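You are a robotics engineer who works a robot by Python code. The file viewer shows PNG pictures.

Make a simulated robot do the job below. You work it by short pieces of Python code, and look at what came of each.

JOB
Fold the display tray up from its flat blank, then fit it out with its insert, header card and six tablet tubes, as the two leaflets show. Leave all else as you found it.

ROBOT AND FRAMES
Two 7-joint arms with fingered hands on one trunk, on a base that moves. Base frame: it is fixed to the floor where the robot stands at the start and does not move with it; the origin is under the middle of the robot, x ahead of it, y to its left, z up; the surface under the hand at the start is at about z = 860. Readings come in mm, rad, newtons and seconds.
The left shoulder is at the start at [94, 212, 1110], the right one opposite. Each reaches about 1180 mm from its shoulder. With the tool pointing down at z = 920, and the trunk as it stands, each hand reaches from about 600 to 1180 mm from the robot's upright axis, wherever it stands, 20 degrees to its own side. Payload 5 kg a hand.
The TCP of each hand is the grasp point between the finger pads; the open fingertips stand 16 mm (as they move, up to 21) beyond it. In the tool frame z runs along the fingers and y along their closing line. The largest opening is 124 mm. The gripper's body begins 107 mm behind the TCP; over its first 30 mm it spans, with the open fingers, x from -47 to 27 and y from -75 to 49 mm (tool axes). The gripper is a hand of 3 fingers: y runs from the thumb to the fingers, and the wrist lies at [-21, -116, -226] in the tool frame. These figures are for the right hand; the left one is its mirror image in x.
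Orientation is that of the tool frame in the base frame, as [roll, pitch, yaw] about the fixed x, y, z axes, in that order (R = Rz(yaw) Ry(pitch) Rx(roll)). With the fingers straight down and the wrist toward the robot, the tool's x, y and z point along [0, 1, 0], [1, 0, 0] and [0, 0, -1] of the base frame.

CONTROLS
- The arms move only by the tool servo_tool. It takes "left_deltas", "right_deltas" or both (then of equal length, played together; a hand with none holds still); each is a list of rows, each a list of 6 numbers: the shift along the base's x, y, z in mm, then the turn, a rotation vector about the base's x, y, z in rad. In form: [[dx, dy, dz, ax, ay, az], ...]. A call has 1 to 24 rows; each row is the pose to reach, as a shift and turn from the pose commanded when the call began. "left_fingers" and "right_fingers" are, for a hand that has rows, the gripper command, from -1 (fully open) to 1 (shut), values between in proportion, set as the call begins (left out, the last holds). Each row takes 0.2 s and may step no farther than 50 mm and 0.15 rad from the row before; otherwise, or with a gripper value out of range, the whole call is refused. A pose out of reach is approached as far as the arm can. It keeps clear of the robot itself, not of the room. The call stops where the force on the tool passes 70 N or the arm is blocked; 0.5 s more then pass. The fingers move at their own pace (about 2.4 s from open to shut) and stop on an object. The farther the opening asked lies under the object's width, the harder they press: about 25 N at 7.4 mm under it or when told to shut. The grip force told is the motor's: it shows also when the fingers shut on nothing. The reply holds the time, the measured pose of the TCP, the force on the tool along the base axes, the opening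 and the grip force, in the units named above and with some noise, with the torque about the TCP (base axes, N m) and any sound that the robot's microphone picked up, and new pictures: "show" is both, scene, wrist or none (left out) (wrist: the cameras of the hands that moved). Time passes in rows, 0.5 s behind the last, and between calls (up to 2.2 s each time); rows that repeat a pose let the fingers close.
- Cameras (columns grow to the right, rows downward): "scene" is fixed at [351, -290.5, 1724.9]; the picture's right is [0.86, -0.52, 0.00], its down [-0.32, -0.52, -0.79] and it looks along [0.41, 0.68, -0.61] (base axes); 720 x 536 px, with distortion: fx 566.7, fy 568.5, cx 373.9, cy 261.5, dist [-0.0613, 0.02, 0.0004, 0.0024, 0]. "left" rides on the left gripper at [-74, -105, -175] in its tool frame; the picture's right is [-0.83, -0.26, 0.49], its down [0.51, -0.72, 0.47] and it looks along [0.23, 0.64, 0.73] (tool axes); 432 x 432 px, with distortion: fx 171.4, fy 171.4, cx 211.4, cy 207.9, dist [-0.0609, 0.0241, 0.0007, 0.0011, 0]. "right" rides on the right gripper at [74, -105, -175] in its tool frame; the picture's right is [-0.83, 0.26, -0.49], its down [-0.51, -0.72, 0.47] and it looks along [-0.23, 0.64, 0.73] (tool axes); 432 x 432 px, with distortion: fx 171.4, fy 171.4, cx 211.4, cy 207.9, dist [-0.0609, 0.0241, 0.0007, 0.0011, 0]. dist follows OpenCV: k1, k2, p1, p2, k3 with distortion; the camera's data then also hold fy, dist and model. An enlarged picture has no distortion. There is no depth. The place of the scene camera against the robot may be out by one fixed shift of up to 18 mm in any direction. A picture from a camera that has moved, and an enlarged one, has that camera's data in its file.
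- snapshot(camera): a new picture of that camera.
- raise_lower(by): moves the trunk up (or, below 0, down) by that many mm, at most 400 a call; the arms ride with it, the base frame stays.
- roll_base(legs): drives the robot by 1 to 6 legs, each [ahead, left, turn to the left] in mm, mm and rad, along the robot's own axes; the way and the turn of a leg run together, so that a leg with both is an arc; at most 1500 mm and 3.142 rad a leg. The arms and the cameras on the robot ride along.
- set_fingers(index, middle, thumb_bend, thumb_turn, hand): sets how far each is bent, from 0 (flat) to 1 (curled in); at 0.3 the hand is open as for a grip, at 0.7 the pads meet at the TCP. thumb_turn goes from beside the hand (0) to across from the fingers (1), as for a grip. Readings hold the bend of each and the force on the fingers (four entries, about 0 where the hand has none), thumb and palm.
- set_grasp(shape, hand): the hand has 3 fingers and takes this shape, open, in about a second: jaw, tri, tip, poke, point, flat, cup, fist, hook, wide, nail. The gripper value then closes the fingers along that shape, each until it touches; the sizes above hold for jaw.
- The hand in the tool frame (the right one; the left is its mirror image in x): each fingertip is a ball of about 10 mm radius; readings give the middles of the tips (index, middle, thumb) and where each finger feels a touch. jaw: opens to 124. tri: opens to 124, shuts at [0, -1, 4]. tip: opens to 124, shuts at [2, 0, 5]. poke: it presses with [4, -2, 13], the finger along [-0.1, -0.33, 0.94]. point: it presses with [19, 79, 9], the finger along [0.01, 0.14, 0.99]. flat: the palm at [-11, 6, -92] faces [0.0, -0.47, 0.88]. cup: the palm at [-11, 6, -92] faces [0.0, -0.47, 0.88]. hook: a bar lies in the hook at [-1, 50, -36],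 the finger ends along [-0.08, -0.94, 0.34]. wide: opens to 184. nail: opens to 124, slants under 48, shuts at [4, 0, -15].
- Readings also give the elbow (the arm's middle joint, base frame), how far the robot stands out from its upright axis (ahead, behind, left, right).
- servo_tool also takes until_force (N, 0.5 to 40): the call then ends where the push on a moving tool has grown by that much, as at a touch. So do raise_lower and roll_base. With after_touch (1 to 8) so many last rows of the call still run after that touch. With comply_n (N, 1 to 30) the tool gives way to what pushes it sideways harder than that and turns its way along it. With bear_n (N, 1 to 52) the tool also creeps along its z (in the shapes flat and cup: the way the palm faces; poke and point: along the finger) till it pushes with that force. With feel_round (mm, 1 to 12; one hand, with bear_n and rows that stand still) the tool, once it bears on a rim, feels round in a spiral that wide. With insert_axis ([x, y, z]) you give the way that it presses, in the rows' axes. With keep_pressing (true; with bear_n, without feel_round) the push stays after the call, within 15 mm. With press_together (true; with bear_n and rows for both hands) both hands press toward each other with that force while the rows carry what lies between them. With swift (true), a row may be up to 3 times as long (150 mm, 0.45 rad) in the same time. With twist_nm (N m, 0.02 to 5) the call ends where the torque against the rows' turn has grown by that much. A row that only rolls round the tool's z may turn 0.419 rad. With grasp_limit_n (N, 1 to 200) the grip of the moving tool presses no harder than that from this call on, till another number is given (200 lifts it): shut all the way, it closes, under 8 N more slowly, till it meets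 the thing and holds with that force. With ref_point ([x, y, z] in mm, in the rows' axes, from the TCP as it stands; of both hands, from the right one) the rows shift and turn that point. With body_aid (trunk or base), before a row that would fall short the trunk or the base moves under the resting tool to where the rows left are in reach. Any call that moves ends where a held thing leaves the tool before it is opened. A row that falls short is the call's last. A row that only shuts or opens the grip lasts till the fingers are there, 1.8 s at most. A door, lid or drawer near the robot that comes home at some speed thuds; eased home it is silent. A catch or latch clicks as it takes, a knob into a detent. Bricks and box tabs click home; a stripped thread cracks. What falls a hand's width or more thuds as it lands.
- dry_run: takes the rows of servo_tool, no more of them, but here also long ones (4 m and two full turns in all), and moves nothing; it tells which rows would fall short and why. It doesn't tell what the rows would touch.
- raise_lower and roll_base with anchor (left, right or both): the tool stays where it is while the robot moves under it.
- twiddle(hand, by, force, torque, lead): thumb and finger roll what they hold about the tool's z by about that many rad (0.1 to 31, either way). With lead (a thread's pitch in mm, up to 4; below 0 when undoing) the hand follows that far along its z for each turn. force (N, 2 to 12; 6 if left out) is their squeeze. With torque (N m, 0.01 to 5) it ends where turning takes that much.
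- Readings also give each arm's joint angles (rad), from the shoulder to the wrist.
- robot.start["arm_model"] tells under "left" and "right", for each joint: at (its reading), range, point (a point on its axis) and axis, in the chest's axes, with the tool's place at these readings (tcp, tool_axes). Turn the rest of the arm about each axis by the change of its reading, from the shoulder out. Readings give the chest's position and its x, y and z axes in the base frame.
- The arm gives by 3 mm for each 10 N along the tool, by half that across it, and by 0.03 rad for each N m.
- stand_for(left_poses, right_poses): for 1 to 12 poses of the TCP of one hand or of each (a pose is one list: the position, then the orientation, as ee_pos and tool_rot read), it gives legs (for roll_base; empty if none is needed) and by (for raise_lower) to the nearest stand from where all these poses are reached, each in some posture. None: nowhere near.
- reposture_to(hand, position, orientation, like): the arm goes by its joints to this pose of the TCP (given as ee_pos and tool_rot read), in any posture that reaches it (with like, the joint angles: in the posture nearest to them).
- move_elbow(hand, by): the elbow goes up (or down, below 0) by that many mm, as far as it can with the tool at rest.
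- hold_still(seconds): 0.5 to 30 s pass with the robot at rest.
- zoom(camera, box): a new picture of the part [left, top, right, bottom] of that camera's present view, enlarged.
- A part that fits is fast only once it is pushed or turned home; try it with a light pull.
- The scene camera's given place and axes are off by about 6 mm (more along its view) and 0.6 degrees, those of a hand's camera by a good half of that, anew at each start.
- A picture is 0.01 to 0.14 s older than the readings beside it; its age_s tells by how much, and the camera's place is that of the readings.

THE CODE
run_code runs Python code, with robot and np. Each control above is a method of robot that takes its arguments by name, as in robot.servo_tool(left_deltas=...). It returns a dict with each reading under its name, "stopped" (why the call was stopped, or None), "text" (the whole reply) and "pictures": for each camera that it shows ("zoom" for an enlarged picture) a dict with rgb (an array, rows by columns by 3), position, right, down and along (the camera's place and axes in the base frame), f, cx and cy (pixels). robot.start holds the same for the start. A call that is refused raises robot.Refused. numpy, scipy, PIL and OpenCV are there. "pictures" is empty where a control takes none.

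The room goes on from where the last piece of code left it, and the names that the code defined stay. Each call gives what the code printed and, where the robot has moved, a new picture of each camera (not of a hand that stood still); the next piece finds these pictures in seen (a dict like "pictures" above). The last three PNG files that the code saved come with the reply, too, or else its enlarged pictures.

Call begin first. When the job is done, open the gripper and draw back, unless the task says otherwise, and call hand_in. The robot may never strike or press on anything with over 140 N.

Request:
begin()

```text
The code runs in /workdir/runs/start0.
time: 0.0
left_ee_pos: [507.6, 611.6, 1139.7]
left_tool_rot: [-3.141, 0.0, 1.57]
left_ft_force: [1.3, -0.5, -0.1]
left_ft_torque: [0.02, -0.03, 0.02]
left_gripper_width: 123.6
left_grasp_force: 0.1
left_shape: jaw
left_bend: [0.3, 0.3, 0.3, 0.97]
left_finger forces: [0.0, 0.0, 0.0, 0.0, 0.0, 0.0]
left_fingertips: [[-8.9, 70.8, 4.2], [16.5, 70.8, 4.4], [-0.1, -72.4, 2.0]]
left_joint angles: [0.518, 1.34, 0.935, 1.955, 1.478, -1.803, 0.201]
left_elbow: [109.2, 684.8, 1030.5]
right_ee_pos: [759.2, -72.6, 1193.3]
right_tool_rot: [3.14, 0.0, 1.571]
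right_ft_force: [0.9, 0.0, 0.0]
right_ft_torque: [-0.02, 0.03, -0.02]
right_gripper_width: 123.5
right_grasp_force: 0.0
right_shape: jaw
right_bend: [0.3, 0.3, 0.3, 0.97]
right_finger forces: [0.1, 0.1, 0.0, 0.1, 0.0, 0.0]
right_fingertips: [[8.7, 70.5, 3.7], [-16.0, 72.3, 5.2], [-0.2, -72.3, 2.0]]
right_joint angles: [2.154, 0.469, -0.824, 1.765, 1.007, -2.011, 0.937]
right_elbow: [536.1, -404.1, 1120.9]
trunk travel left (down, up): [-300.0, 263.0]
robot x, y, heading: [0.7, 2.1, 0.004]
stands out: [855.0, 294.0, 759.0, 497.0]
chest position: [78.1, -0.4, 1121.1]
chest axes: [[0.8194, 0.0, -0.5732], [0.0, 1.0, 0.0], [0.5732, 0.0, 0.8194]]
at 0 s; pictures: scene, right, left
```

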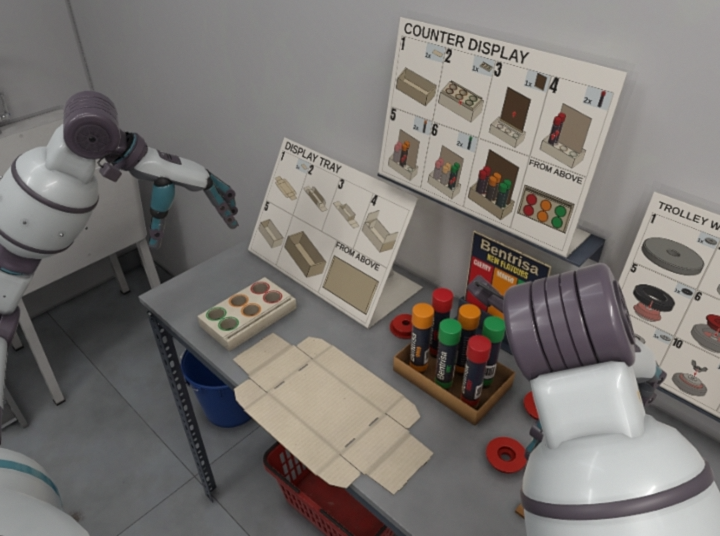

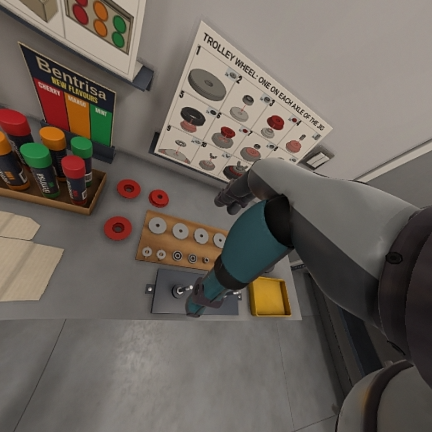

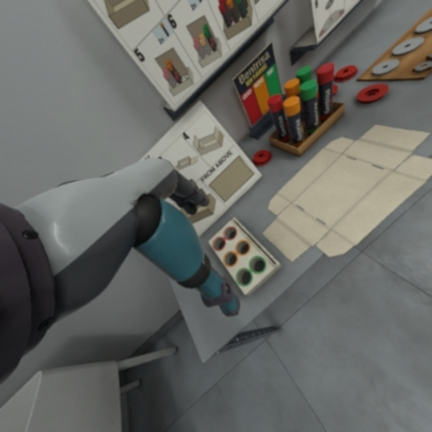

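```python
from PIL import Image
print(robot.start.keys())
r=robot.zoom(camera="scene", box=[240,130,425,335])
print(r['pictures']['zoom']['rgb'].shape, {k:v for k,v in r['pictures']['zoom'].items() if k!='rgb'})
r=robot.zoom(camera="scene", box=[370,10,635,265])
r=robot.zoom(camera="scene", box=[190,260,450,510])
print(robot.start['arm_model'])
```

```text
dict_keys(['stopped', 'text', 'time', 'left_ee_pos', 'left_tool_rot', 'left_ft_force', 'left_ft_torque', 'left_gripper_width', 'left_grasp_force', 'left_shape', 'left_bend', 'left_finger forces', 'left_fingertips', 'left_joint angles', 'left_elbow', 'right_ee_pos', 'right_tool_rot', 'right_ft_force', 'right_ft_torque', 'right_gripper_width', 'right_grasp_force', 'right_shape', 'right_bend', 'right_finger forces', 'right_fingertips', 'right_joint angles', 'right_elbow', 'trunk travel left (down, up)', 'robot x, y, heading', 'stands out', 'chest position', 'chest axes', 'pictures', 'arm_model'])
(540, 720, 3) {'position': array([ 351. , -290.5, 1724.9]), 'right': array([ 0.8555, -0.5178,  0.    ]), 'down': array([-0.317 , -0.5238, -0.7906]), 'along': array([ 0.4094,  0.6764, -0.6123]), 'f': 1487.4, 'cx': 470.2, 'cy': 346.6, 'age_s': 0.043}
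{'left': {'at': [0.51819, 1.34006, 0.93497, 1.95512, 1.47882, -1.8031, 0.20124], 'range': [[-1.15192, 2.96706], [-0.40143, 2.56563], [-2.56563, 2.56563], [0.03491, 2.51327], [-2.86234, 2.86234], [-2.00713, 2.00713], [-3.00197, 3.00197]], 'point': [[20.0, 127.9, 0.0], [20.0, 211.7, 0.0], [36.2, 351.4, -28.5], [78.8, 684.1, -60.0], [95.0, 691.5, 84.7], [117.9, 633.1, 378.3], [170.2, 633.1, 361.3]], 'axis': [[0.0, -1.0, 0.0], [0.8687, 0.0, 0.4953], [-0.1133, -0.9735, 0.1986], [0.9853, -0.1358, -0.1038], [-0.0762, 0.1944, -0.978], [-0.0618, -0.9798, -0.19], [-0.9509, 0.0, 0.3095]], 'slides': [False, False, False, False, False, False, False], 'tcp': [342.1, 611.7, 259.9], 'tool_axes': [[-0.0001, 1.0, -0.0001], [0.8194, 0.0001, 0.5732], [0.5732, 0.0, -0.8194]]}, 'right': {'at': [2.15409, 0.4688, -0.82432, 1.76418, 1.0074, -2.0101, 0.93724], 'range': [[-1.15192, 2.96706], [-0.40143, 2.56563], [-2.56563, 2.56563], [0.03491, 2.51327], [-2.86234, 2.86234], [-2.00713, 2.00713], [-3.00197, 3.00197]], 'point': [[20.0, -128.0, 0.0], [20.0, -211.7, 0.0], [126.9, -276.6, 70.5], [372.7, -404.4, 262.0], [364.6, -312.7, 375.1], [293.0, -93.7, 567.6], [345.3, -93.7, 550.6]], 'axis': [[0.0, -1.0, 0.0], [0.5508, 0.0, -0.8346], [0.7446, -0.4518, 0.4914], [-0.6604, -0.6058, 0.4436], [-0.2384, 0.7294, 0.6411], [0.2493, -0.5921, 0.7663], [0.9509, -0.0001, -0.3095]], 'slides': [False, False, False, False, False, False, False], 'tcp': [517.1, -72.3, 449.2], 'tool_axes': [[0.0001, 1.0, 0.0001], [0.8194, -0.0002, 0.5732], [0.5732, 0.0, -0.8194]]}}
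at 0 s; pictures: 002_zoom.png, 003_zoom.png, 004_zoom.png
```

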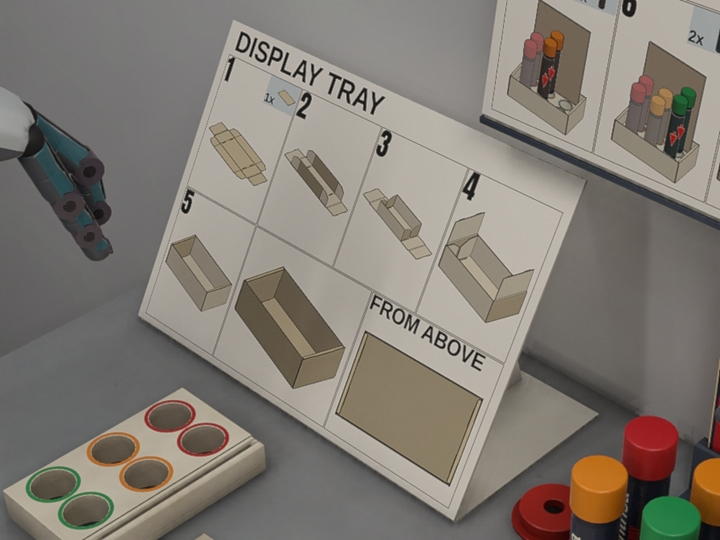

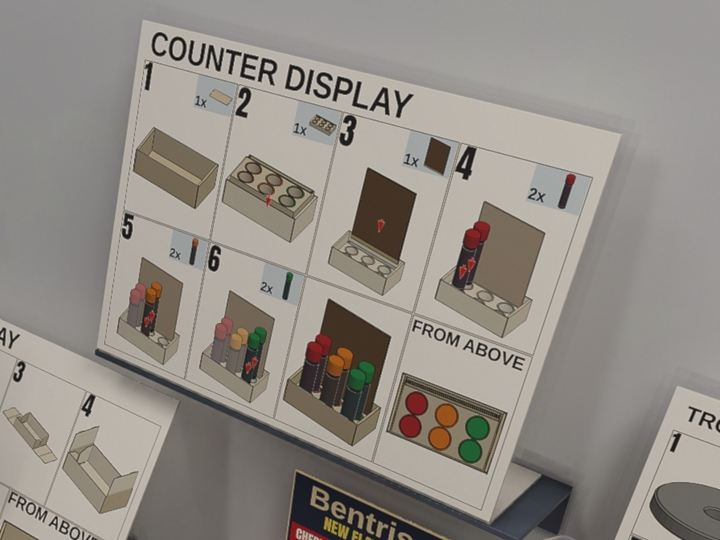

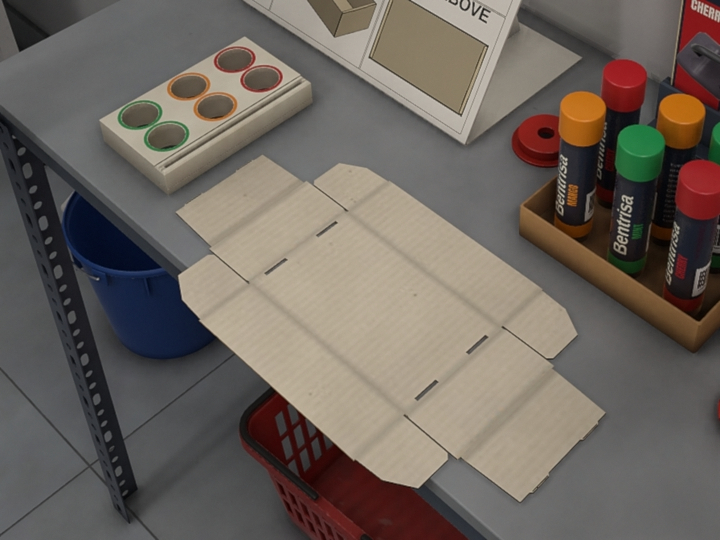

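```python
r=robot.zoom(camera="scene", box=[255,150,345,225])
r=robot.zoom(camera="scene", box=[320,185,410,265])
r=robot.zoom(camera="scene", box=[250,205,345,290])
```

```text
at 0 s; pictures: 005_zoom.png, 006_zoom.png, 007_zoom.png
```

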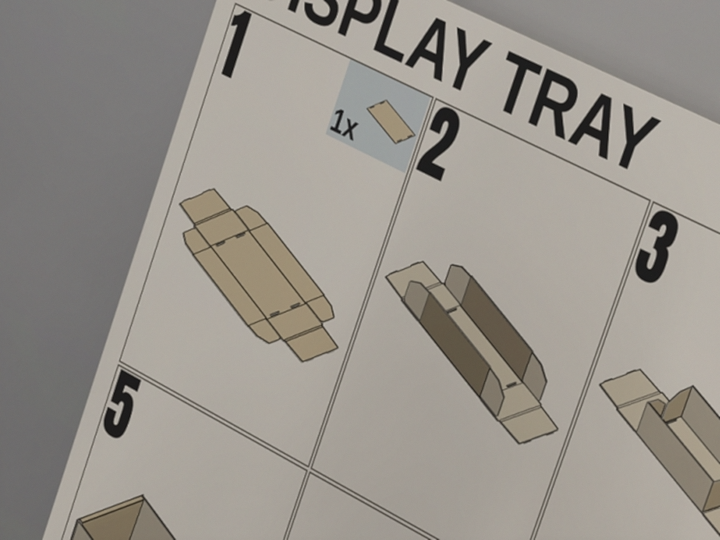

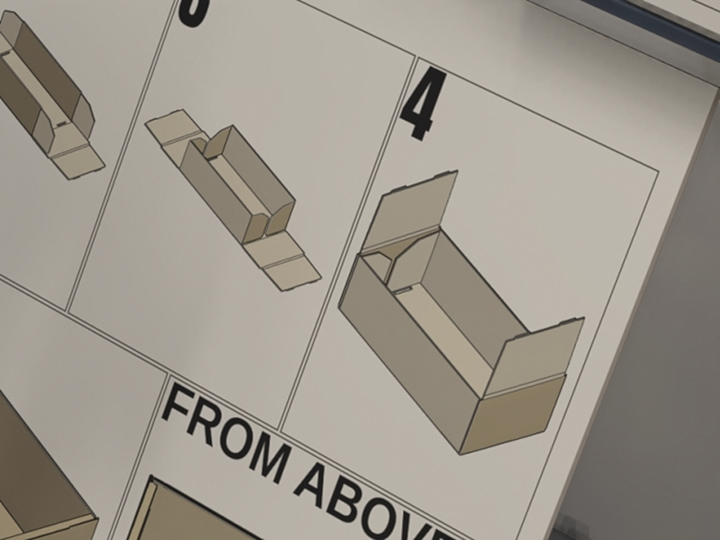

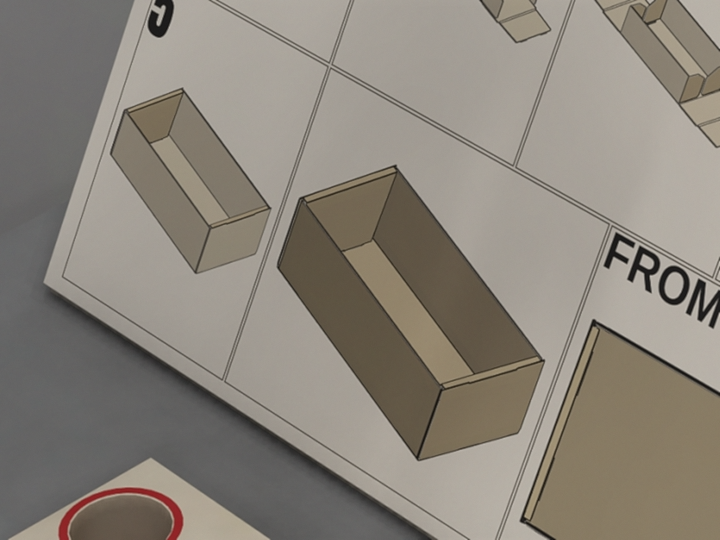

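```python
r=robot.zoom(camera="scene", box=[390,35,500,130])
r=robot.zoom(camera="scene", box=[480,55,610,175])
r=robot.zoom(camera="scene", box=[455,135,590,250])
```

```text
at 0 s; pictures: 008_zoom.png, 009_zoom.png, 010_zoom.png
```

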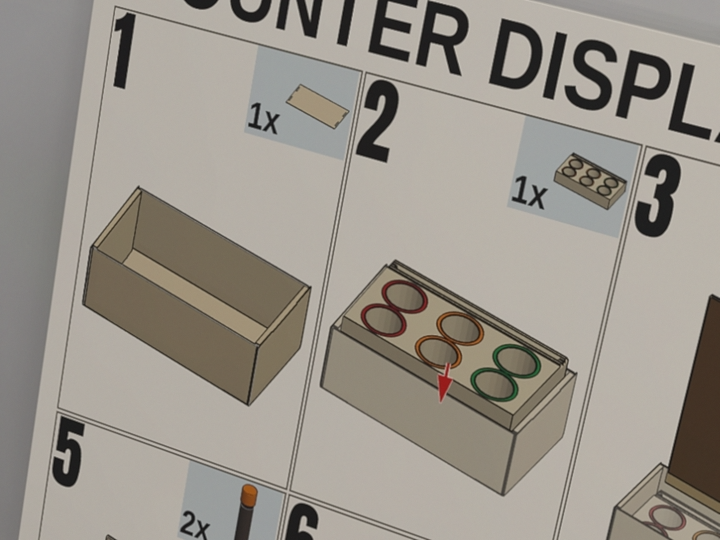

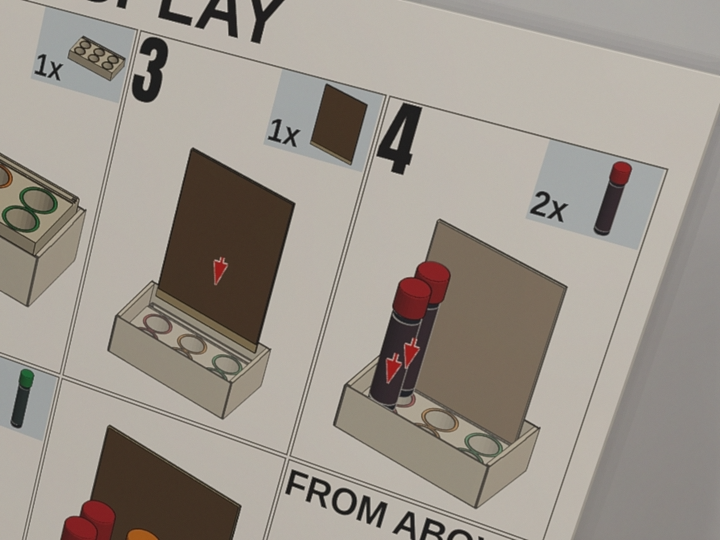

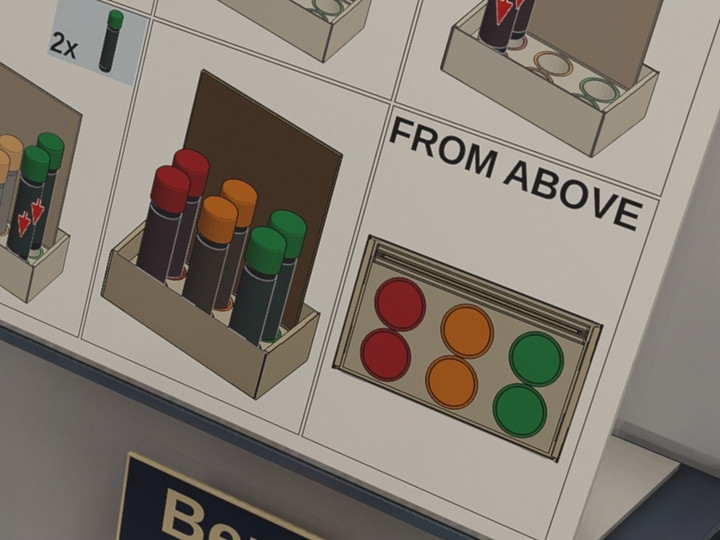

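```python
import cv2, json
from scipy.spatial.transform import Rotation as Rot
from PIL import Image, ImageDraw
np.set_printoptions(precision=2, suppress=True, linewidth=160)
def ray(p,u,v):
    if 'dist' in p and p['dist'] is not None:
        K=np.array([[p['f'],0,p['cx']],[0,p.get('fy',p['f']),p['cy']],[0,0,1.]])
        x,y=cv2.undistortPointsIter(np.array([[[u,v]]],float),K,np.array(p['dist'],float),None,None,(3,50,1e-9))[0,0]
    else:
        x=(u-p['cx'])/p['f']; y=(v-p['cy'])/p.get('fy',p['f'])
    d=np.array(p['along'])+x*np.array(p['right'])+y*np.array(p['down'])
    return np.array(p['position'],float), d/np.linalg.norm(d)
def onz(p,u,v,z):
    o,d=ray(p,u,v); return o+d*(z-o[2])/d[2]
def proj(p,P):
    P=np.atleast_2d(np.array(P,float))-np.array(p['position'])
    c=np.stack([P@np.array(p['right']),P@np.array(p['down']),P@np.array(p['along'])],1)
    K=np.array([[p['f'],0,p['cx']],[0,p.get('fy',p['f']),p['cy']],[0,0,1.]])
    dist=np.array(p['dist'],float) if p.get('dist') is not None else np.zeros(5)
    return cv2.projectPoints(c,np.zeros(3),np.zeros(3),K,dist)[0][:,0]
def tri(*obs):
    A=np.zeros((3,3));b=np.zeros(3);rs=[]
    for p,u,v in obs:
        o,d=ray(p,u,v);M=np.eye(3)-np.outer(d,d);A+=M;b+=M@o;rs.append((o,d))
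    X=np.linalg.solve(A,b)
    return X,[round(float(np.linalg.norm(np.cross(X-o,d))),1) for o,d in rs]
def Z(cam,box):
    return robot.zoom(camera=cam,box=[int(b) for b in box])['pictures']['zoom']
S0=robot.start['pictures']
print({k:v for k,v in S0['scene'].items() if k!='rgb'})
zA=Z('scene',[225,325,335,420]); zB=Z('scene',[315,400,440,500]); zC=Z('scene',[190,270,305,355])
```

```text
{'position': array([ 351. , -290.5, 1724.9]), 'right': array([ 0.86, -0.52,  0.  ]), 'down': array([-0.32, -0.52, -0.79]), 'along': array([ 0.41,  0.68, -0.61]), 'f': 566.7, 'cx': 373.9, 'cy': 261.5, 'fy': 568.5, 'dist': array([-0.06,  0.02,  0.  ,  0.  ,  0.  ]), 'model': 'radial', 'age_s': 0.043}
at 0 s; pictures: 011_zoom.png, 012_zoom.png, 013_zoom.png
```

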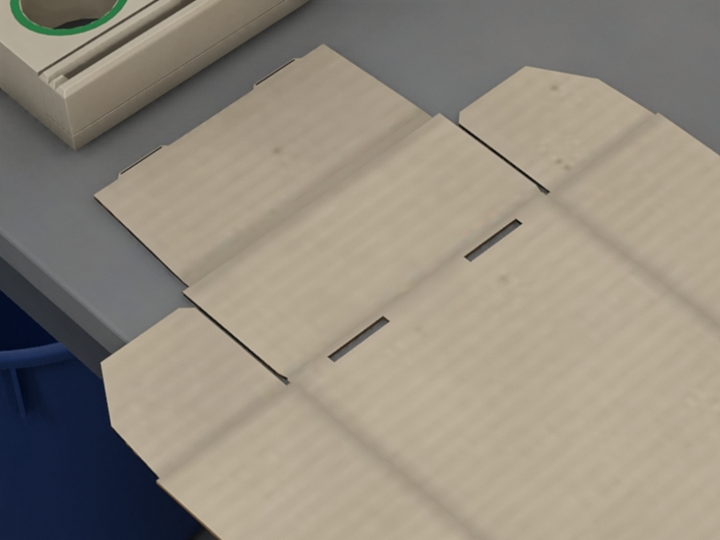

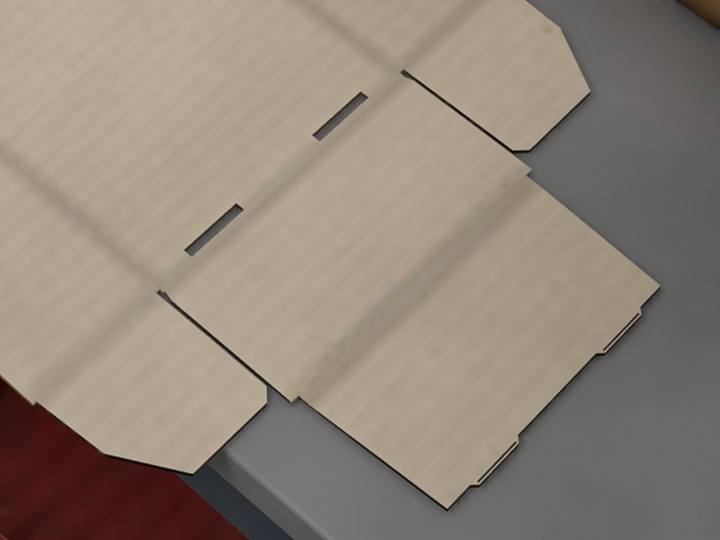

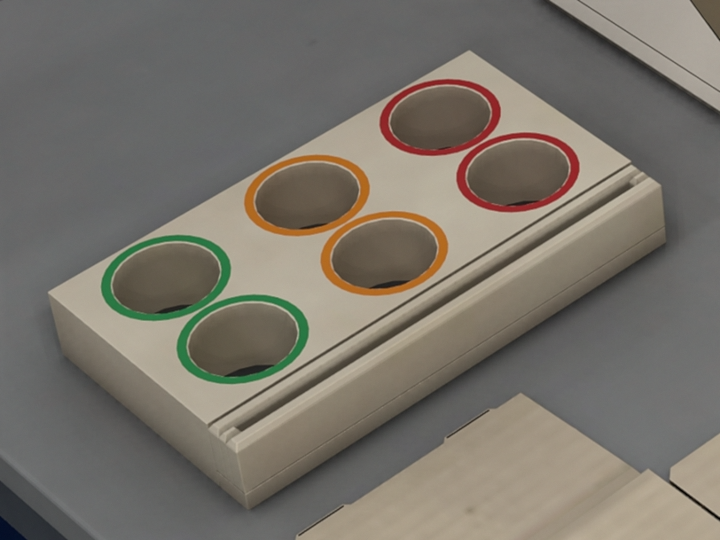

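```python
zt=862
ptsA={'flapL_near':(95,196),'flapL_far':(324,44),'wallL_top_near':(183,292),'wallL_top_far':(440,114),'base_L_near':(288,383),'base_L_far':(548,192),'nearwall_L_top':(157,483),'farwall_L_top':(657,114),'earNL_tip1':(101,362),'earNL_tip2':(180,309),'earNL_c':(110,426),'earFL_1':(460,113),'earFL_2':(526,67),'earFL_3':(598,78),'slot1a':(331,358),'slot1b':(387,319),'slot2a':(467,258),'slot2b':(520,221),'tab1a':(119,175),'tab1b':(162,146),'tab2a':(254,86),'tab2b':(294,59)}
for k,(u,v) in ptsA.items(): print(k,onz(zA,u,v,zt))
ptsB={'flapR_near':(447,508),'flapR_far':(660,286),'wallR_top_near':(293,402),'wallR_top_far':(531,172),'base_R_near':(159,291),'base_R_far':(403,71),'nearwall_R_top':(34,404),'earNR_1':(267,400),'earNR_2':(193,473),'earNR_3':(105,453),'earFR_1':(530,150),'earFR_2':(590,91),'earFR_3':(561,28),'slot1a':(187,252),'slot1b':(241,206),'slot2a':(315,137),'slot2b':(365,94),'tab1a':(478,486),'tab1b':(519,443),'tab2a':(604,353),'tab2b':(641,314),'tableedge':(330,540)}
for k,(u,v) in ptsB.items(): print(k,onz(zB,u,v,zt))
for k,(u,v) in {'b1':(62,353),'b2':(248,509),'b3':(665,241)}.items(): print(k,onz(zC,u,v,860))
for h in (885,890,895):
  print(h,[onz(zC,u,v,h) for u,v in [(48,291),(236,449),(661,185),(469,50)]])
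zD=Z('scene',[385,275,525,430]); zE=Z('scene',[440,215,580,330])
zF=Z('right',[0,30,140,230])
```

```text
flapL_near [512.32 533.08 862.  ]
flapL_far [613.93 561.95 862.  ]
wallL_top_near [523.07 474.05 862.  ]
wallL_top_far [636.32 505.62 862.  ]
base_L_near [538.97 417.54 862.  ]
base_L_far [653.46 449.92 862.  ]
nearwall_L_top [485.76 401.21 862.  ]
farwall_L_top [705.4  463.81 862.  ]
earNL_tip1 [487.61 459.21 862.  ]
earNL_tip2 [519.36 467.33 862.  ]
earNL_c [480.68 431.59 862.  ]
earFL_1 [642.9  502.23 862.  ]
earFL_2 [674.42 511.05 862.  ]
earFL_3 [695.08 491.79 862.  ]
slot1a [555.81 419.97 862.  ]
slot1b [579.31 425.81 862.  ]
slot2a [614.97 436.65 862.  ]
slot2b [638.67 442.61 862.  ]
tab1a [523.36 538.34 862.  ]
tab1b [541.97 543.84 862.  ]
tab2a [582.63 554.98 862.  ]
tab2b [601.02 560.42 862.  ]
flapR_near [634.1  115.42 862.  ]
flapR_far [735.25 144.3  862.  ]
wallR_top_near [611.83 170.48 862.  ]
wallR_top_far [723.74 202.35 862.  ]
base_R_near [594.59 227.28 862.  ]
base_R_far [708.76 259.78 862.  ]
nearwall_R_top [541.68 212.13 862.  ]
earNR_1 [605.16 175.32 862.  ]
earNR_2 [573.21 165.73 862.  ]
earNR_3 [553.06 185.73 862.  ]
earFR_1 [728.38 209.82 862.  ]
earFR_2 [759.69 219.13 862.  ]
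earFR_3 [766.32 246.49 862.  ]
slot1a [609.43 235.32 862.  ]
slot1b [633.37 241.44 862.  ]
slot2a [668.54 252.17 862.  ]
slot2b [692.38 258.4  862.  ]
tab1a [646.16 116.55 862.  ]
tab1b [664.95 121.94 862.  ]
tab2a [705.6  133.82 862.  ]
tab2b [723.94 139.13 862.  ]
tableedge [598.17 125.1  862.  ]
b1 [483.85 666.15 860.  ]
b2 [514.29 560.68 860.  ]
b3 [690.33 609.27 860.  ]
885 [array([485.32, 671.29, 885.  ]), array([515.44, 564.06, 885.  ]), array([691.99, 611.28, 885.  ]), array([662.37, 719.22, 885.  ])]
890 [array([484.52, 665.57, 890.  ]), array([514.47, 558.97, 890.  ]), array([689.96, 605.91, 890.  ]), array([660.52, 713.21, 890.  ])]
895 [array([483.72, 659.84, 895.  ]), array([513.49, 553.88, 895.  ]), array([687.93, 600.55, 895.  ]), array([658.67, 707.2 , 895.  ])]
at 0 s; pictures: 014_zoom.png, 015_zoom.png, 016_zoom.png
```

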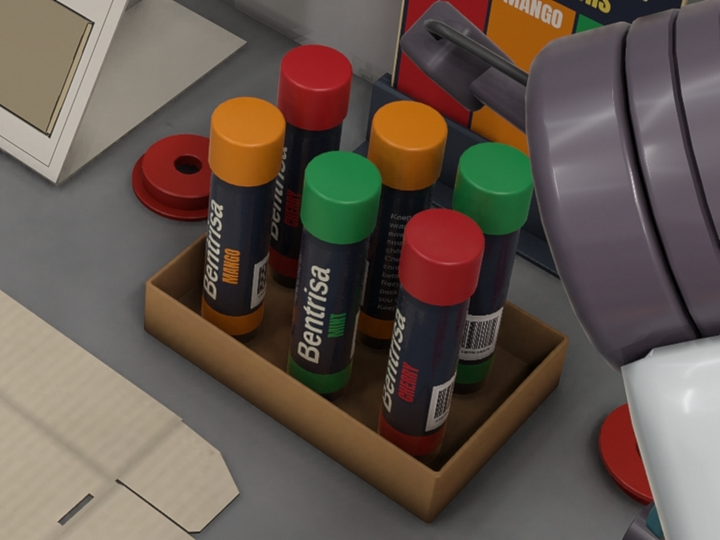

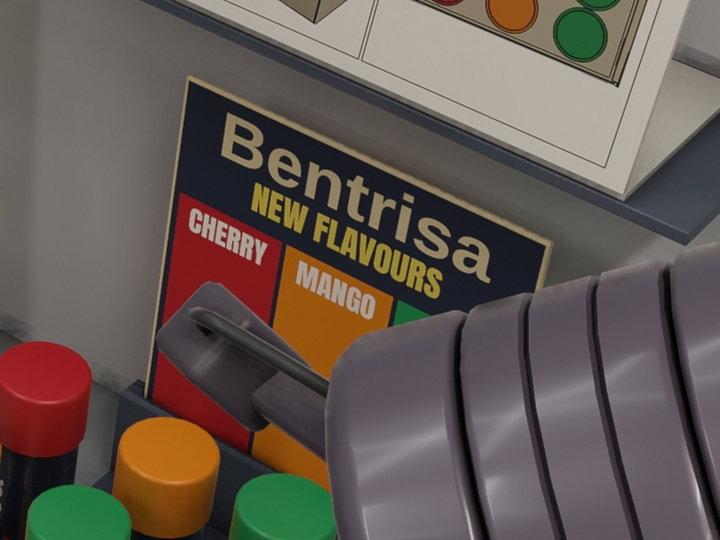

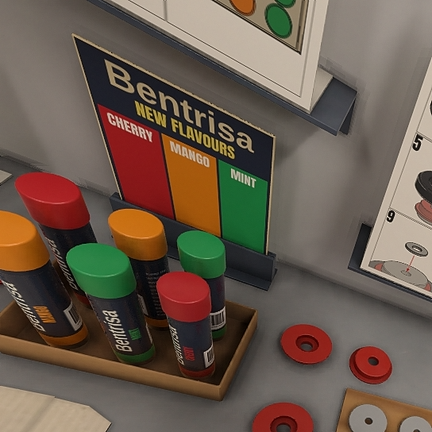

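```python
import time
np.set_printoptions(precision=3, suppress=True, linewidth=160)
sc=S0['scene']; print(sc['right'],sc['down'],sc['along'],sc['dist'])
np.set_printoptions(precision=1, suppress=True, linewidth=160)
for k,(u,v) in {'tbl_corner_nearL':(139,298),'tbl_edge2':(230,381),'tbl_edge3':(416,535),'tbl_left_far':(250,240),'leaflet_L':(248,249),'leaflet_R':(368,327),'leaflet_back':(421,288),'wheel1':(403,327),'wheel2':(505,456)}.items(): print(k,onz(sc,u,v,860))
for k,(u,v) in {'tray_NL':(146,328),'tray_NR':(431,521),'tray_FR':(558,391)}.items(): print(k,onz(zD,u,v,860))
for nm,a,b in [('card_TL',(zE,188,76),(zF,72,34)),('card_TR',(zE,552,243),(zF,276,136)),('red_near',(zD,444,236),(zF,183,287)),('green_far',(zD,496,167),(zF,202,243)),('orange_far',(zD,408,124),(zF,137,222)),('green_near',(zD,341,177),(zF,99,258)),('red_far',(zD,316,67),(zF,49,187)),('tray_NR',(zD,431,521),(zF,219,400)),('flapR',(zB,590,91),(zF,111,424))]:
    print(nm,tri(a,b))
zG=Z('left',[190,110,432,310]); zH=Z('right',[0,180,320,340]); zI=Z('scene',[60,80,250,260])
```

```text
[ 0.856 -0.518  0.   ] [-0.317 -0.524 -0.791] [ 0.409  0.676 -0.612] [-0.061  0.02   0.     0.002  0.   ]
tbl_corner_nearL [389.3 830.2 860. ]
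tbl_edge2 [487.6 483.9 860. ]
tbl_edge3 [627.4  41.1 860. ]
tbl_left_far [697.9 912.7 860. ]
leaflet_L [678.8 877.9 860. ]
leaflet_R [798.4 473.5 860. ]
leaflet_back [971.5 520.8 860. ]
wheel1 [863.4 434.2 860. ]
wheel2 [838.9  76.  860. ]
tray_NL [780.5 342.4 860. ]
tray_NR [836.4 153.6 860. ]
tray_FR [952.4 184.4 860. ]
card_TL (array([ 943.8,  339.3, 1139.7]), [0.1, 0.1])
card_TR (array([1013.4,  214.3, 1119. ]), [5.5, 5.5])
red_near (array([920.1, 259.4, 934.6]), [1.2, 1.2])
green_far (array([1073.9,  366.3,  824.1]), [3.2, 3.2])
orange_far (array([959.5, 341.4, 941.8]), [5.3, 5.3])
green_near (array([880.3, 306.7, 965.8]), [4.5, 4.5])
red_far (array([ 867.1,  316. , 1046.7]), [5.2, 5.2])
tray_NR (array([864.6, 181.2, 808.1]), [1.3, 1.3])
flapR (array([774.8, 240.4, 828.8]), [1.7, 1.7])
at 0 s; pictures: 017_zoom.png, 018_zoom.png, 019_zoom.png
```

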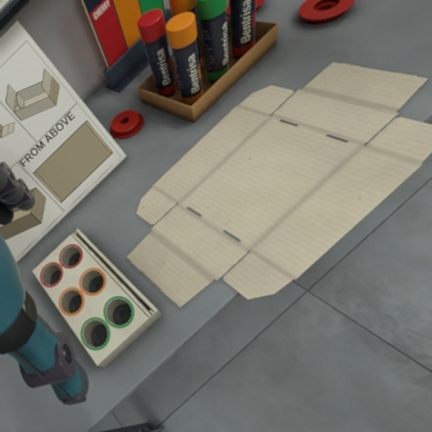

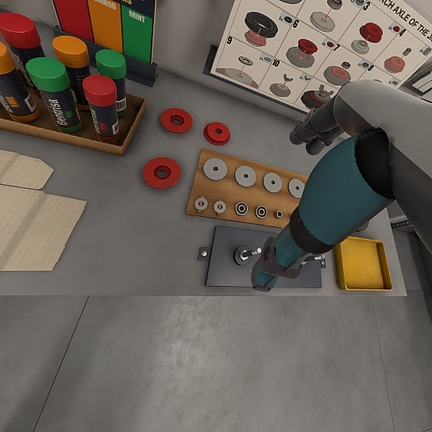

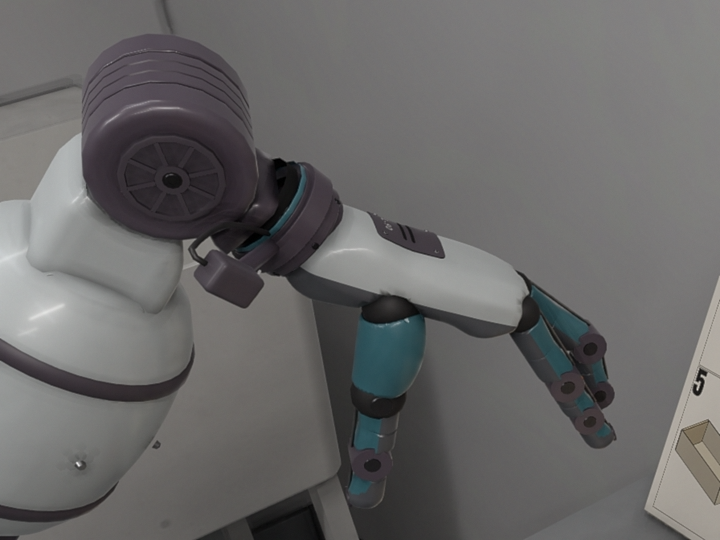

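```python
lib = r'''
TH=np.radians(16.5)
RW=Rot.from_euler('z',TH).as_matrix()   # work -> base
def w2b(p): return np.array(p,float)@RW.T
def b2w(p): return np.array(p,float)@RW
st={}
def upd(r):
    for k,v in r.items():
        if k not in('pictures',): st[k]=v
    return r
def pos(h): return b2w(st[h+'_ee_pos'])
def rot(h): return RW.T@Rot.from_euler('xyz',st[h+'_tool_rot']).as_matrix()
def force(h): return b2w(st[h+'_ft_force'])
def tips(h): return pos(h)+np.array(st[h+'_fingertips'])@rot(h).T
R0=np.array([[0,1,0],[1,0,0],[0,0,-1.]]).T
def Rx(a): return Rot.from_euler('x',a,degrees=True).as_matrix()
def Ry(a): return Rot.from_euler('y',a,degrees=True).as_matrix()
def Rz(a): return Rot.from_euler('z',a,degrees=True).as_matrix()
def ori(yaw=0,pitch=0,roll=0):
    # pitch>0 swings the fingers from down toward ahead; roll about the ahead axis; then yaw
    return Rz(yaw)@Rx(roll)@Ry(-pitch)@R0
def rep(h=None):
    for hh in ([h] if h else ['left','right']):
        R=rot(hh)
        print(hh,'pos',pos(hh),'z',np.round(R[:,2],2).tolist(),'y',np.round(R[:,1],2).tolist(),'F',force(hh),'w',st[hh+'_gripper_width'],'g',st[hh+'_grasp_force'],'ff',st[hh+'_finger forces'])
    if st.get('stopped'): print('STOPPED:',st['stopped'])
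    for l in st.get('text','').split('\n'):
        if any(s in l.lower() for s in('sound','click','thud','heard','crack')): print('   >>',l)
def interp(p0,R0_,wps,step=30,astep=0.12):
    out=[];p=np.array(p0,float);R=R0_
    for q,Q in wps:
        q=np.array(q,float);Q=R if Q is None else Q
        rv=Rot.from_matrix(Q@R.T).as_rotvec()
        n=max(1,int(np.ceil(max(np.linalg.norm(q-p)/step,np.linalg.norm(rv)/astep)-1e-6)))
        for i in range(1,n+1): out.append((p+(q-p)*i/n,Rot.from_rotvec(rv*i/n).as_matrix()@R))
        p,R=q,Q
    return out
def torows(p0,R0_,poses):
    return [[float(x) for x in np.r_[w2b(p-p0),w2b(Rot.from_matrix(R@R0_.T).as_rotvec())]] for p,R in poses]
def path(h,wps,step=30,astep=0.12,fingers=None,quiet=False,**kw):
    p0,Q0=pos(h),rot(h)
    ps=interp(p0,Q0,wps,step,astep)
    r=None
    while ps:
        ch,ps=ps[:24],ps[24:]
        a={h+'_deltas':torows(p0,Q0,ch)}
        if fingers is not None: a[h+'_fingers']=fingers
        r=upd(robot.servo_tool(**a,**kw))
        if r['stopped']: break
        p0,Q0=ch[-1]
    if not quiet: rep(h)
    return r
def go(h,p=None,R=None,**kw): return path(h,[(pos(h) if p is None else p,R)],**kw)
def rel(h,d,n=None,step=30,hold=0,fingers=None,quiet=False,rv=(0,0,0),**kw):
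    d=np.array(d,float); rv=np.array(rv,float); n=n or max(1,int(np.ceil(max(np.linalg.norm(d)/step,np.linalg.norm(rv)/0.12))))
    rows=[[float(x) for x in np.r_[w2b(d*min(i,n)/n),w2b(rv*min(i,n)/n)]] for i in range(1,n+1+hold)]
    a={h+'_deltas':rows}
    if fingers is not None: a[h+'_fingers']=fingers
    r=upd(robot.servo_tool(**a,**kw))
    if not quiet: rep(h)
    return r
def dry(h,wps):
    p0,Q0=pos(h),rot(h)
    r=robot.dry_run(**{h+'_deltas':torows(p0,Q0,[(np.array(p,float),Q0 if R is None else R) for p,R in wps])})
    return r['text']
def bpose(p,R): return [float(x) for x in w2b(p)],[float(x) for x in Rot.from_matrix(RW@R).as_euler('xyz')]
def repo(h,p,R,like=None):
    a,b=bpose(p,R); kw={} if like is None else {'like':[float(x) for x in like]}
    r=upd(robot.reposture_to(hand=h,position=a,orientation=b,**kw)); rep(h); return r
def shape(h,s): r=upd(robot.set_grasp(shape=s,hand=h)); return r
def wz(p,u,v,z): return b2w(onz(p,u,v,z))
def wtri(*o):
    X,e=tri(*o); return b2w(X),e
def wproj(p,P): return proj(p,w2b(P))
AM=robot.start['arm_model']
def fk(h,q,chest=None):
    m=AM[h]; T=np.eye(4); pts=[]
    for i in range(7):
        a=np.array(m['axis'][i]);a=a/np.linalg.norm(a);p=np.array(m['point'][i])
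        pts.append((T@np.r_[p,1])[:3])
        R=Rot.from_rotvec(a*(q[i]-m['at'][i])).as_matrix()
        M=np.eye(4);M[:3,:3]=R;M[:3,3]=p-R@p;T=T@M
    cp,ca=chest or (st['chest position'],st['chest axes'])
    C=np.array(ca).T;c=np.array(cp)
    P=c+C@(T@np.r_[m['tcp'],1])[:3];R=C@T[:3,:3]@np.array(m['tool_axes']).T
    return b2w(P),RW.T@R,b2w(c+np.array(pts)@C.T)
'''
open('lib.py','w').write(lib); exec(lib)
upd(robot.start); rep()
for h in('left','right'): print(fk(h,st[h+'_joint angles']))
for k,(u,v) in {'cartleg':(58,403),'cartleg2':(125,292),'tableleg':(212,500),'bucket':(228,425),'basket':(285,500),'wallcorner':(100,240)}.items(): print(k,wz(sc,u,v,0))
for k,(u,v) in {'tbl_corner_nearL':(139,298),'tbl_edge2':(230,381),'tbl_edge3':(416,535)}.items(): print(k,wz(sc,u,v,860))
print(dry('left',[([700,330,1140],ori(0))]))
```

```text
left pos [ 660.4  442.2 1139.7] z [-0.0, 0.0, -1.0] y [0.96, -0.28, -0.0] F [ 1.1 -0.8 -0.1] w 123.6 g 0.1 ff [0.0, 0.0, 0.0, 0.0, 0.0, 0.0]
right pos [ 707.3 -285.2 1193.3] z [0.0, -0.0, -1.0] y [0.96, -0.28, 0.0] F [ 0.9 -0.3  0. ] w 123.5 g 0.0 ff [0.1, 0.1, 0.0, 0.1, 0.0, 0.0]
(array([ 660.3,  442.2, 1137.9]), array([[ 0.3,  1. ,  0. ],
       [ 1. , -0.3,  0. ],
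       [ 0. ,  0. , -1. ]]), array([[ 126.8,   95.4, 1109.6],
       [ 150.6,  175.8, 1109.6],
       [ 187.3,  310.6, 1077. ],
       [ 298. ,  624.8, 1026.7],
       [ 392.4,  604.6, 1136. ],
       [ 555.2,  495.5, 1363.4],
       [ 586.9,  486.1, 1319.5]]))
(array([ 707.1, -285.5, 1192.8]), array([[ 0.3,  1. ,  0. ],
       [ 1. , -0.3, -0. ],
       [-0. ,  0. , -1. ]]), array([[  54.1, -149.9, 1109.6],
       [  30.4, -230.2, 1109.6],
       [ 134.6, -328.8, 1106.1],
       [ 396.7, -539.8, 1122.1],
       [ 478.4, -468.3, 1219.5],
       [ 590. , -273. , 1418.3],
       [ 621.7, -282.4, 1374.4]]))
cartleg [ 432.9 1423.9    0. ]
cartleg2 [ 938.4 1831.8    0. ]
tableleg [609.8 660.7   0. ]
bucket [823.4 861.5   0. ]
basket [772.9 486.1   0. ]
wallcorner [1057.4 2325.     0. ]
tbl_corner_nearL [609.1 685.5 860. ]
tbl_edge2 [604.9 325.5 860. ]
tbl_edge3 [ 613.2 -138.8  860. ]
every row is in reach
left fingertips at the last pose, as now bent (base frame): [[648.0, 527.0, 1135.0], [640.0, 551.0, 1134.0], [508.0, 495.0, 1137.0]]
at 0 s; pictures: scene
```

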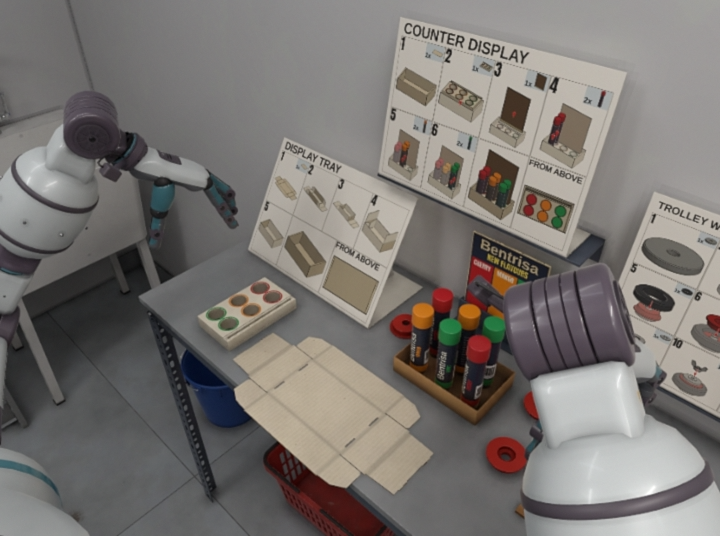

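```python
for wp in ([([500,650,1140],ori(80))],[([450,700,1140],ori(110))],[([300,800,1140],ori(130))]):
    print(dry('left',wp))
```

```text
every row is in reach
left fingertips at the last pose, as now bent (base frame): [[295.0, 837.0, 1135.0], [270.0, 834.0, 1134.0], [303.0, 694.0, 1137.0]]
left hand would fall short: row 1 (row 1: joint 1, 6 at its end (1 is at the shoulder); short by 73.0 mm and 0.489 rad; another posture of the arm reaches the last pose; with body_aid the robot looks for a place from which the rows are in reach)
left fingertips at the last pose, as now bent (base frame): [[197.0, 862.0, 1135.0], [177.0, 847.0, 1134.0], [275.0, 741.0, 1137.0]]
left hand would fall short: row 1 (row 1: joint 1, 6 at its end (1 is at the shoulder); short by 102.0 mm and 0.506 rad; another posture of the arm reaches the last pose; with body_aid the robot looks for a place from which the rows are in reach)
left fingertips at the last pose, as now bent (base frame): [[6.0, 899.0, 1135.0], [-8.0, 878.0, 1134.0], [120.0, 813.0, 1137.0]]
at 0 s; pictures: scene
```

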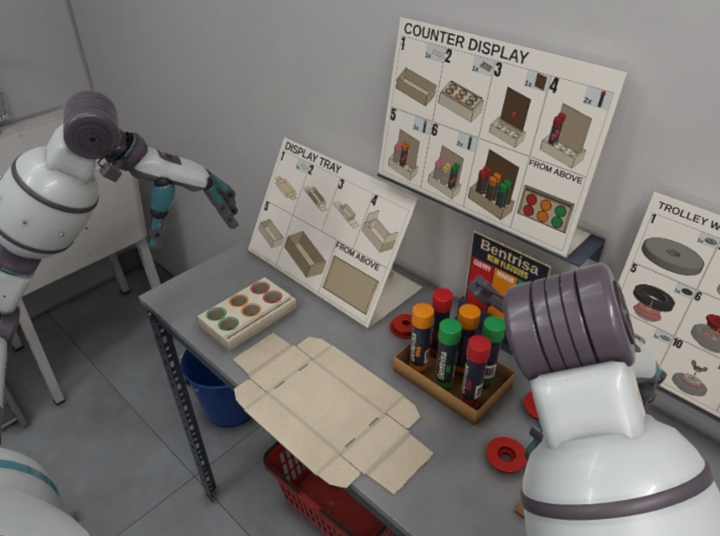

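```python
print(dry('left',[([640,480,1140],ori(-80)),([600,480,1140],ori(-140))]))
r=path('left',[([640,480,1140],ori(-80)),([600,480,1140],ori(-140))]); print(st['left_joint angles'],b2w(st['left_elbow']))
```

```text
left hand would fall short: row 2 (row 2: joint 6 at its end (1 is at the shoulder); short by 26.0 mm and 0.681 rad; another posture of the arm reaches the last pose; with body_aid the robot looks for a place from which the rows are in reach)
left fingertips at the last pose, as now bent (base frame): [[392.0, 576.0, 1135.0], [413.0, 563.0, 1134.0], [478.0, 691.0, 1137.0]]
left pos [ 626.6  480.4 1140.2] z [0.0, -0.01, -1.0] y [-0.18, -0.98, 0.01] F [ 0.6 -1.1  2.5] w 123.6 g 0.1 ff [0.1, 0.0, 0.0, 0.0, 0.1, 0.1]
[-0.159, 1.525, 1.349, 1.55, 2.25, -2.011, -1.175] [ 300.2  632.3 1121.7]
at 7 s; pictures: scene, right, left
```

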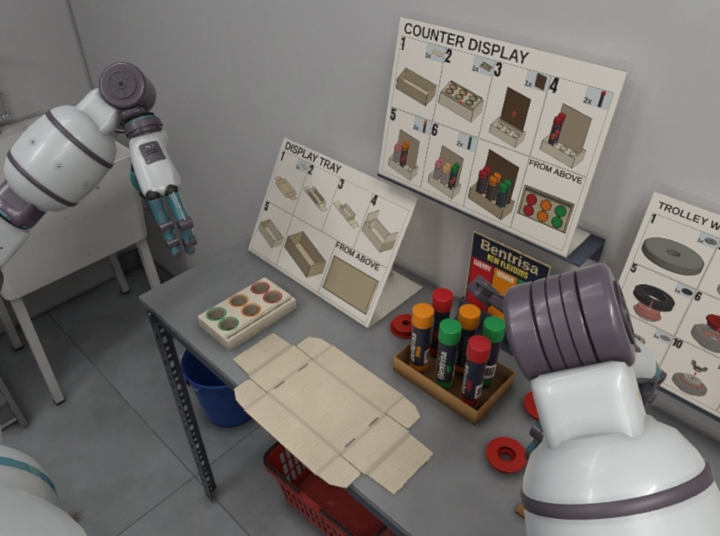

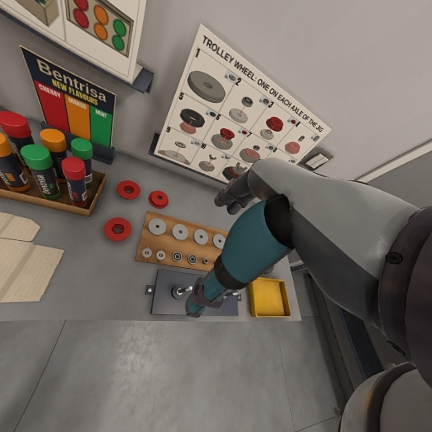

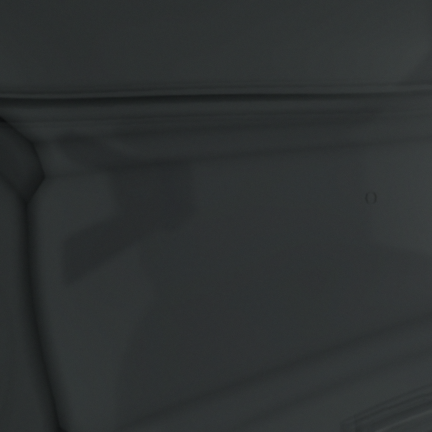

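```python
r=path('left',[([620,480,1140],ori(-55,-0))]); print(st['left_joint angles'],b2w(st['left_elbow']))
```

```text
left pos [ 619.8  479.2 1139.3] z [-0.01, 0.0, -1.0] y [0.57, -0.82, -0.01] F [-0.2  0.2  0. ] w 123.6 g 0.1 ff [0.0, 0.0, 0.1, 0.0, 0.1, 0.0]
[-0.108, 1.36, 1.436, 1.778, 1.934, -1.765, -0.489] [ 248.6  645.7 1067.5]
at 9 s; pictures: scene, right, left
```

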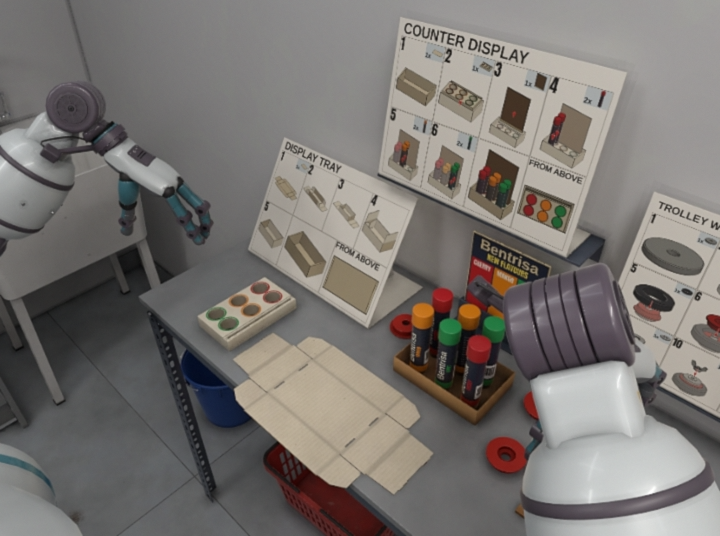

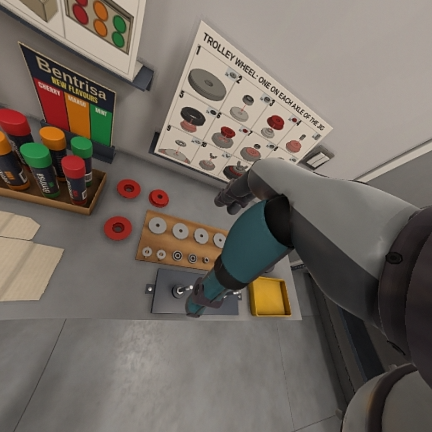

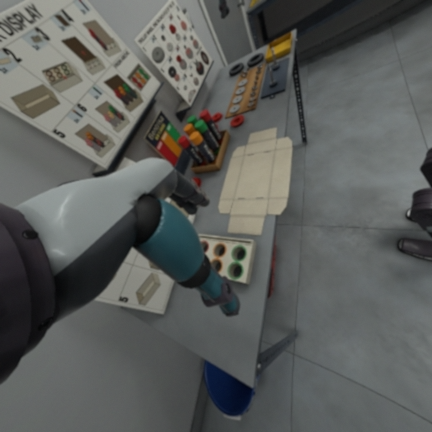

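```python
r=upd(robot.roll_base(legs=[[-100,0,0],[0,0,float(TH-0.004)],[0,120,0]]))
print(r['text']); rep(); print(b2w(list(st['robot x, y, heading'][:2])+[0]))
```

```text
time: 12.4
left_ee_pos: [125.5, 854.3, 1138.7]
left_tool_rot: [-3.136, -0.001, 1.184]
left_ft_force: [0.3, -0.6, 0.9]
left_ft_torque: [0.02, -0.02, -0.01]
left_gripper_width: 123.6
left_grasp_force: 0.0
left_shape: jaw
left_bend: [0.3, 0.3, 0.3, 0.97]
left_finger forces: [0.1, 0.0, 0.0, 0.0, 0.1, 0.0]
left_fingertips: [[-8.9, 70.8, 4.2], [15.9, 72.1, 5.9], [-0.1, -72.4, 2.0]]
left_joint angles: [-0.106, 1.358, 1.435, 1.778, 1.932, -1.763, -0.496]
left_elbow: [-279.7, 788.7, 1070.2]
right_ee_pos: [615.3, 261.4, 1193.2]
right_tool_rot: [-3.14, -0.001, 1.858]
right_ft_force: [-0.3, 0.0, -0.3]
right_ft_torque: [0.05, 0.01, 0.0]
right_gripper_width: 123.9
right_grasp_force: 0.1
right_shape: jaw
right_bend: [0.3, 0.3, 0.3, 0.97]
right_finger forces: [0.0, 0.1, 0.0, 0.1, 0.0, 0.0]
right_fingertips: [[8.7, 70.5, 3.7], [-16.0, 72.3, 5.2], [-0.2, -72.3, 2.0]]
right_joint angles: [2.122, 0.476, -0.831, 1.777, 0.998, -1.997, 0.941]
right_elbow: [489.1, -123.5, 1125.6]
trunk travel left (down, up): [-314.0, 249.0]
robot x, y, heading: [-131.3, 115.8, 0.282]
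stands out: [855.0, 291.0, 816.0, 501.0]
chest position: [-59.8, 135.9, 1135.3]
chest axes: [[0.7918, 0.2356, -0.5635], [-0.2845, 0.9587, 0.001], [0.5405, 0.1595, 0.8261]]
left pos [ 363.   783.5 1138.7] z [-0.0, 0.0, -1.0] y [0.78, -0.62, -0.01] F [ 0.1 -0.7  0.9] w 123.6 g 0.0 ff [0.1, 0.0, 0.0, 0.0, 0.1, 0.0]
right pos [ 664.2   75.9 1193.2] z [-0.0, 0.0, -1.0] y [1.0, -0.0, -0.0] F [-0.3  0.1 -0.3] w 123.9 g 0.1 ff [0.0, 0.1, 0.0, 0.1, 0.0, 0.0]
[-93.  148.3   0. ]
at 12 s; pictures: scene, right, left
```

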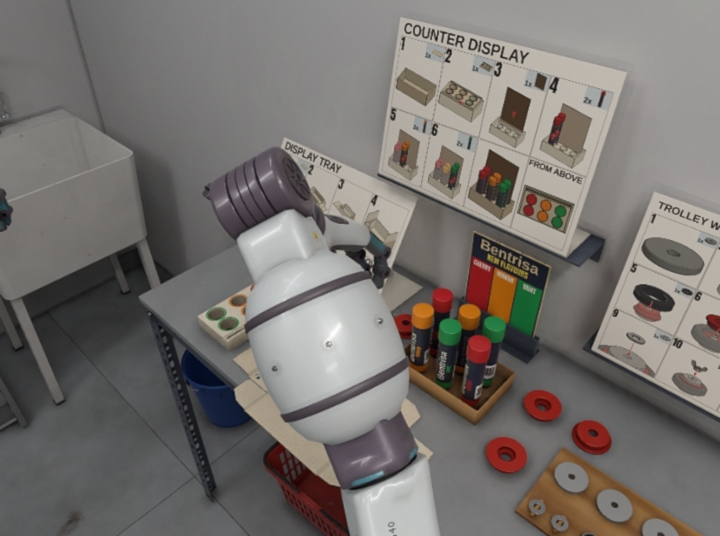

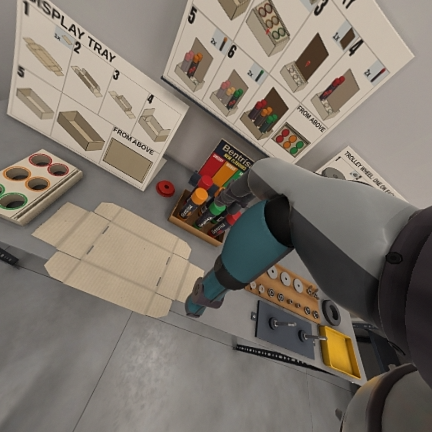

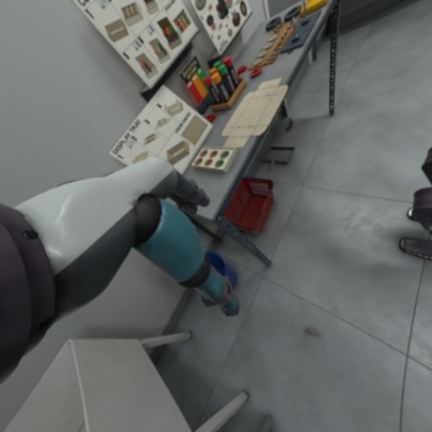

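```python
r=path('right',[([640,-40,1150],ori(0)),([640,-20,990],ori(0))]); print(st['right_joint angles'],b2w(st['right_elbow']))
r=path('left',[([560,480,1100],ori(-15)),([640,320,990],ori(0))]); print(st['left_joint angles'],b2w(st['left_elbow']))
print(st['chest position'],st['chest axes'])
```

```text
right pos [640.6 -20.  990.4] z [-0.0, -0.0, -1.0] y [1.0, -0.0, -0.0] F [-0.1 -0.7 -0.1] w 123.9 g 0.1 ff [0.1, 0.0, 0.0, 0.0, 0.0, 0.0]
[1.948, 0.873, -1.096, 2.061, 1.004, -1.606, 1.047] [ 323.4 -408.7 1068.3]
left pos [641.6 317.9 990.4] z [-0.0, -0.0, -1.0] y [1.0, -0.0, -0.0] F [-0.  -0.4  0.1] w 123.6 g 0.0 ff [0.1, 0.0, 0.0, 0.1, 0.0, 0.0]
[-0.473, 2.251, 1.169, 2.058, 1.229, -1.164, 1.257] [ 291.6  714.4 1273. ]
[-60.5, 136.1, 1135.5] [[0.7926, 0.2353, -0.5626], [-0.2846, 0.9586, 0.0], [0.5393, 0.1601, 0.8268]]
at 20 s; pictures: scene, right, left
```

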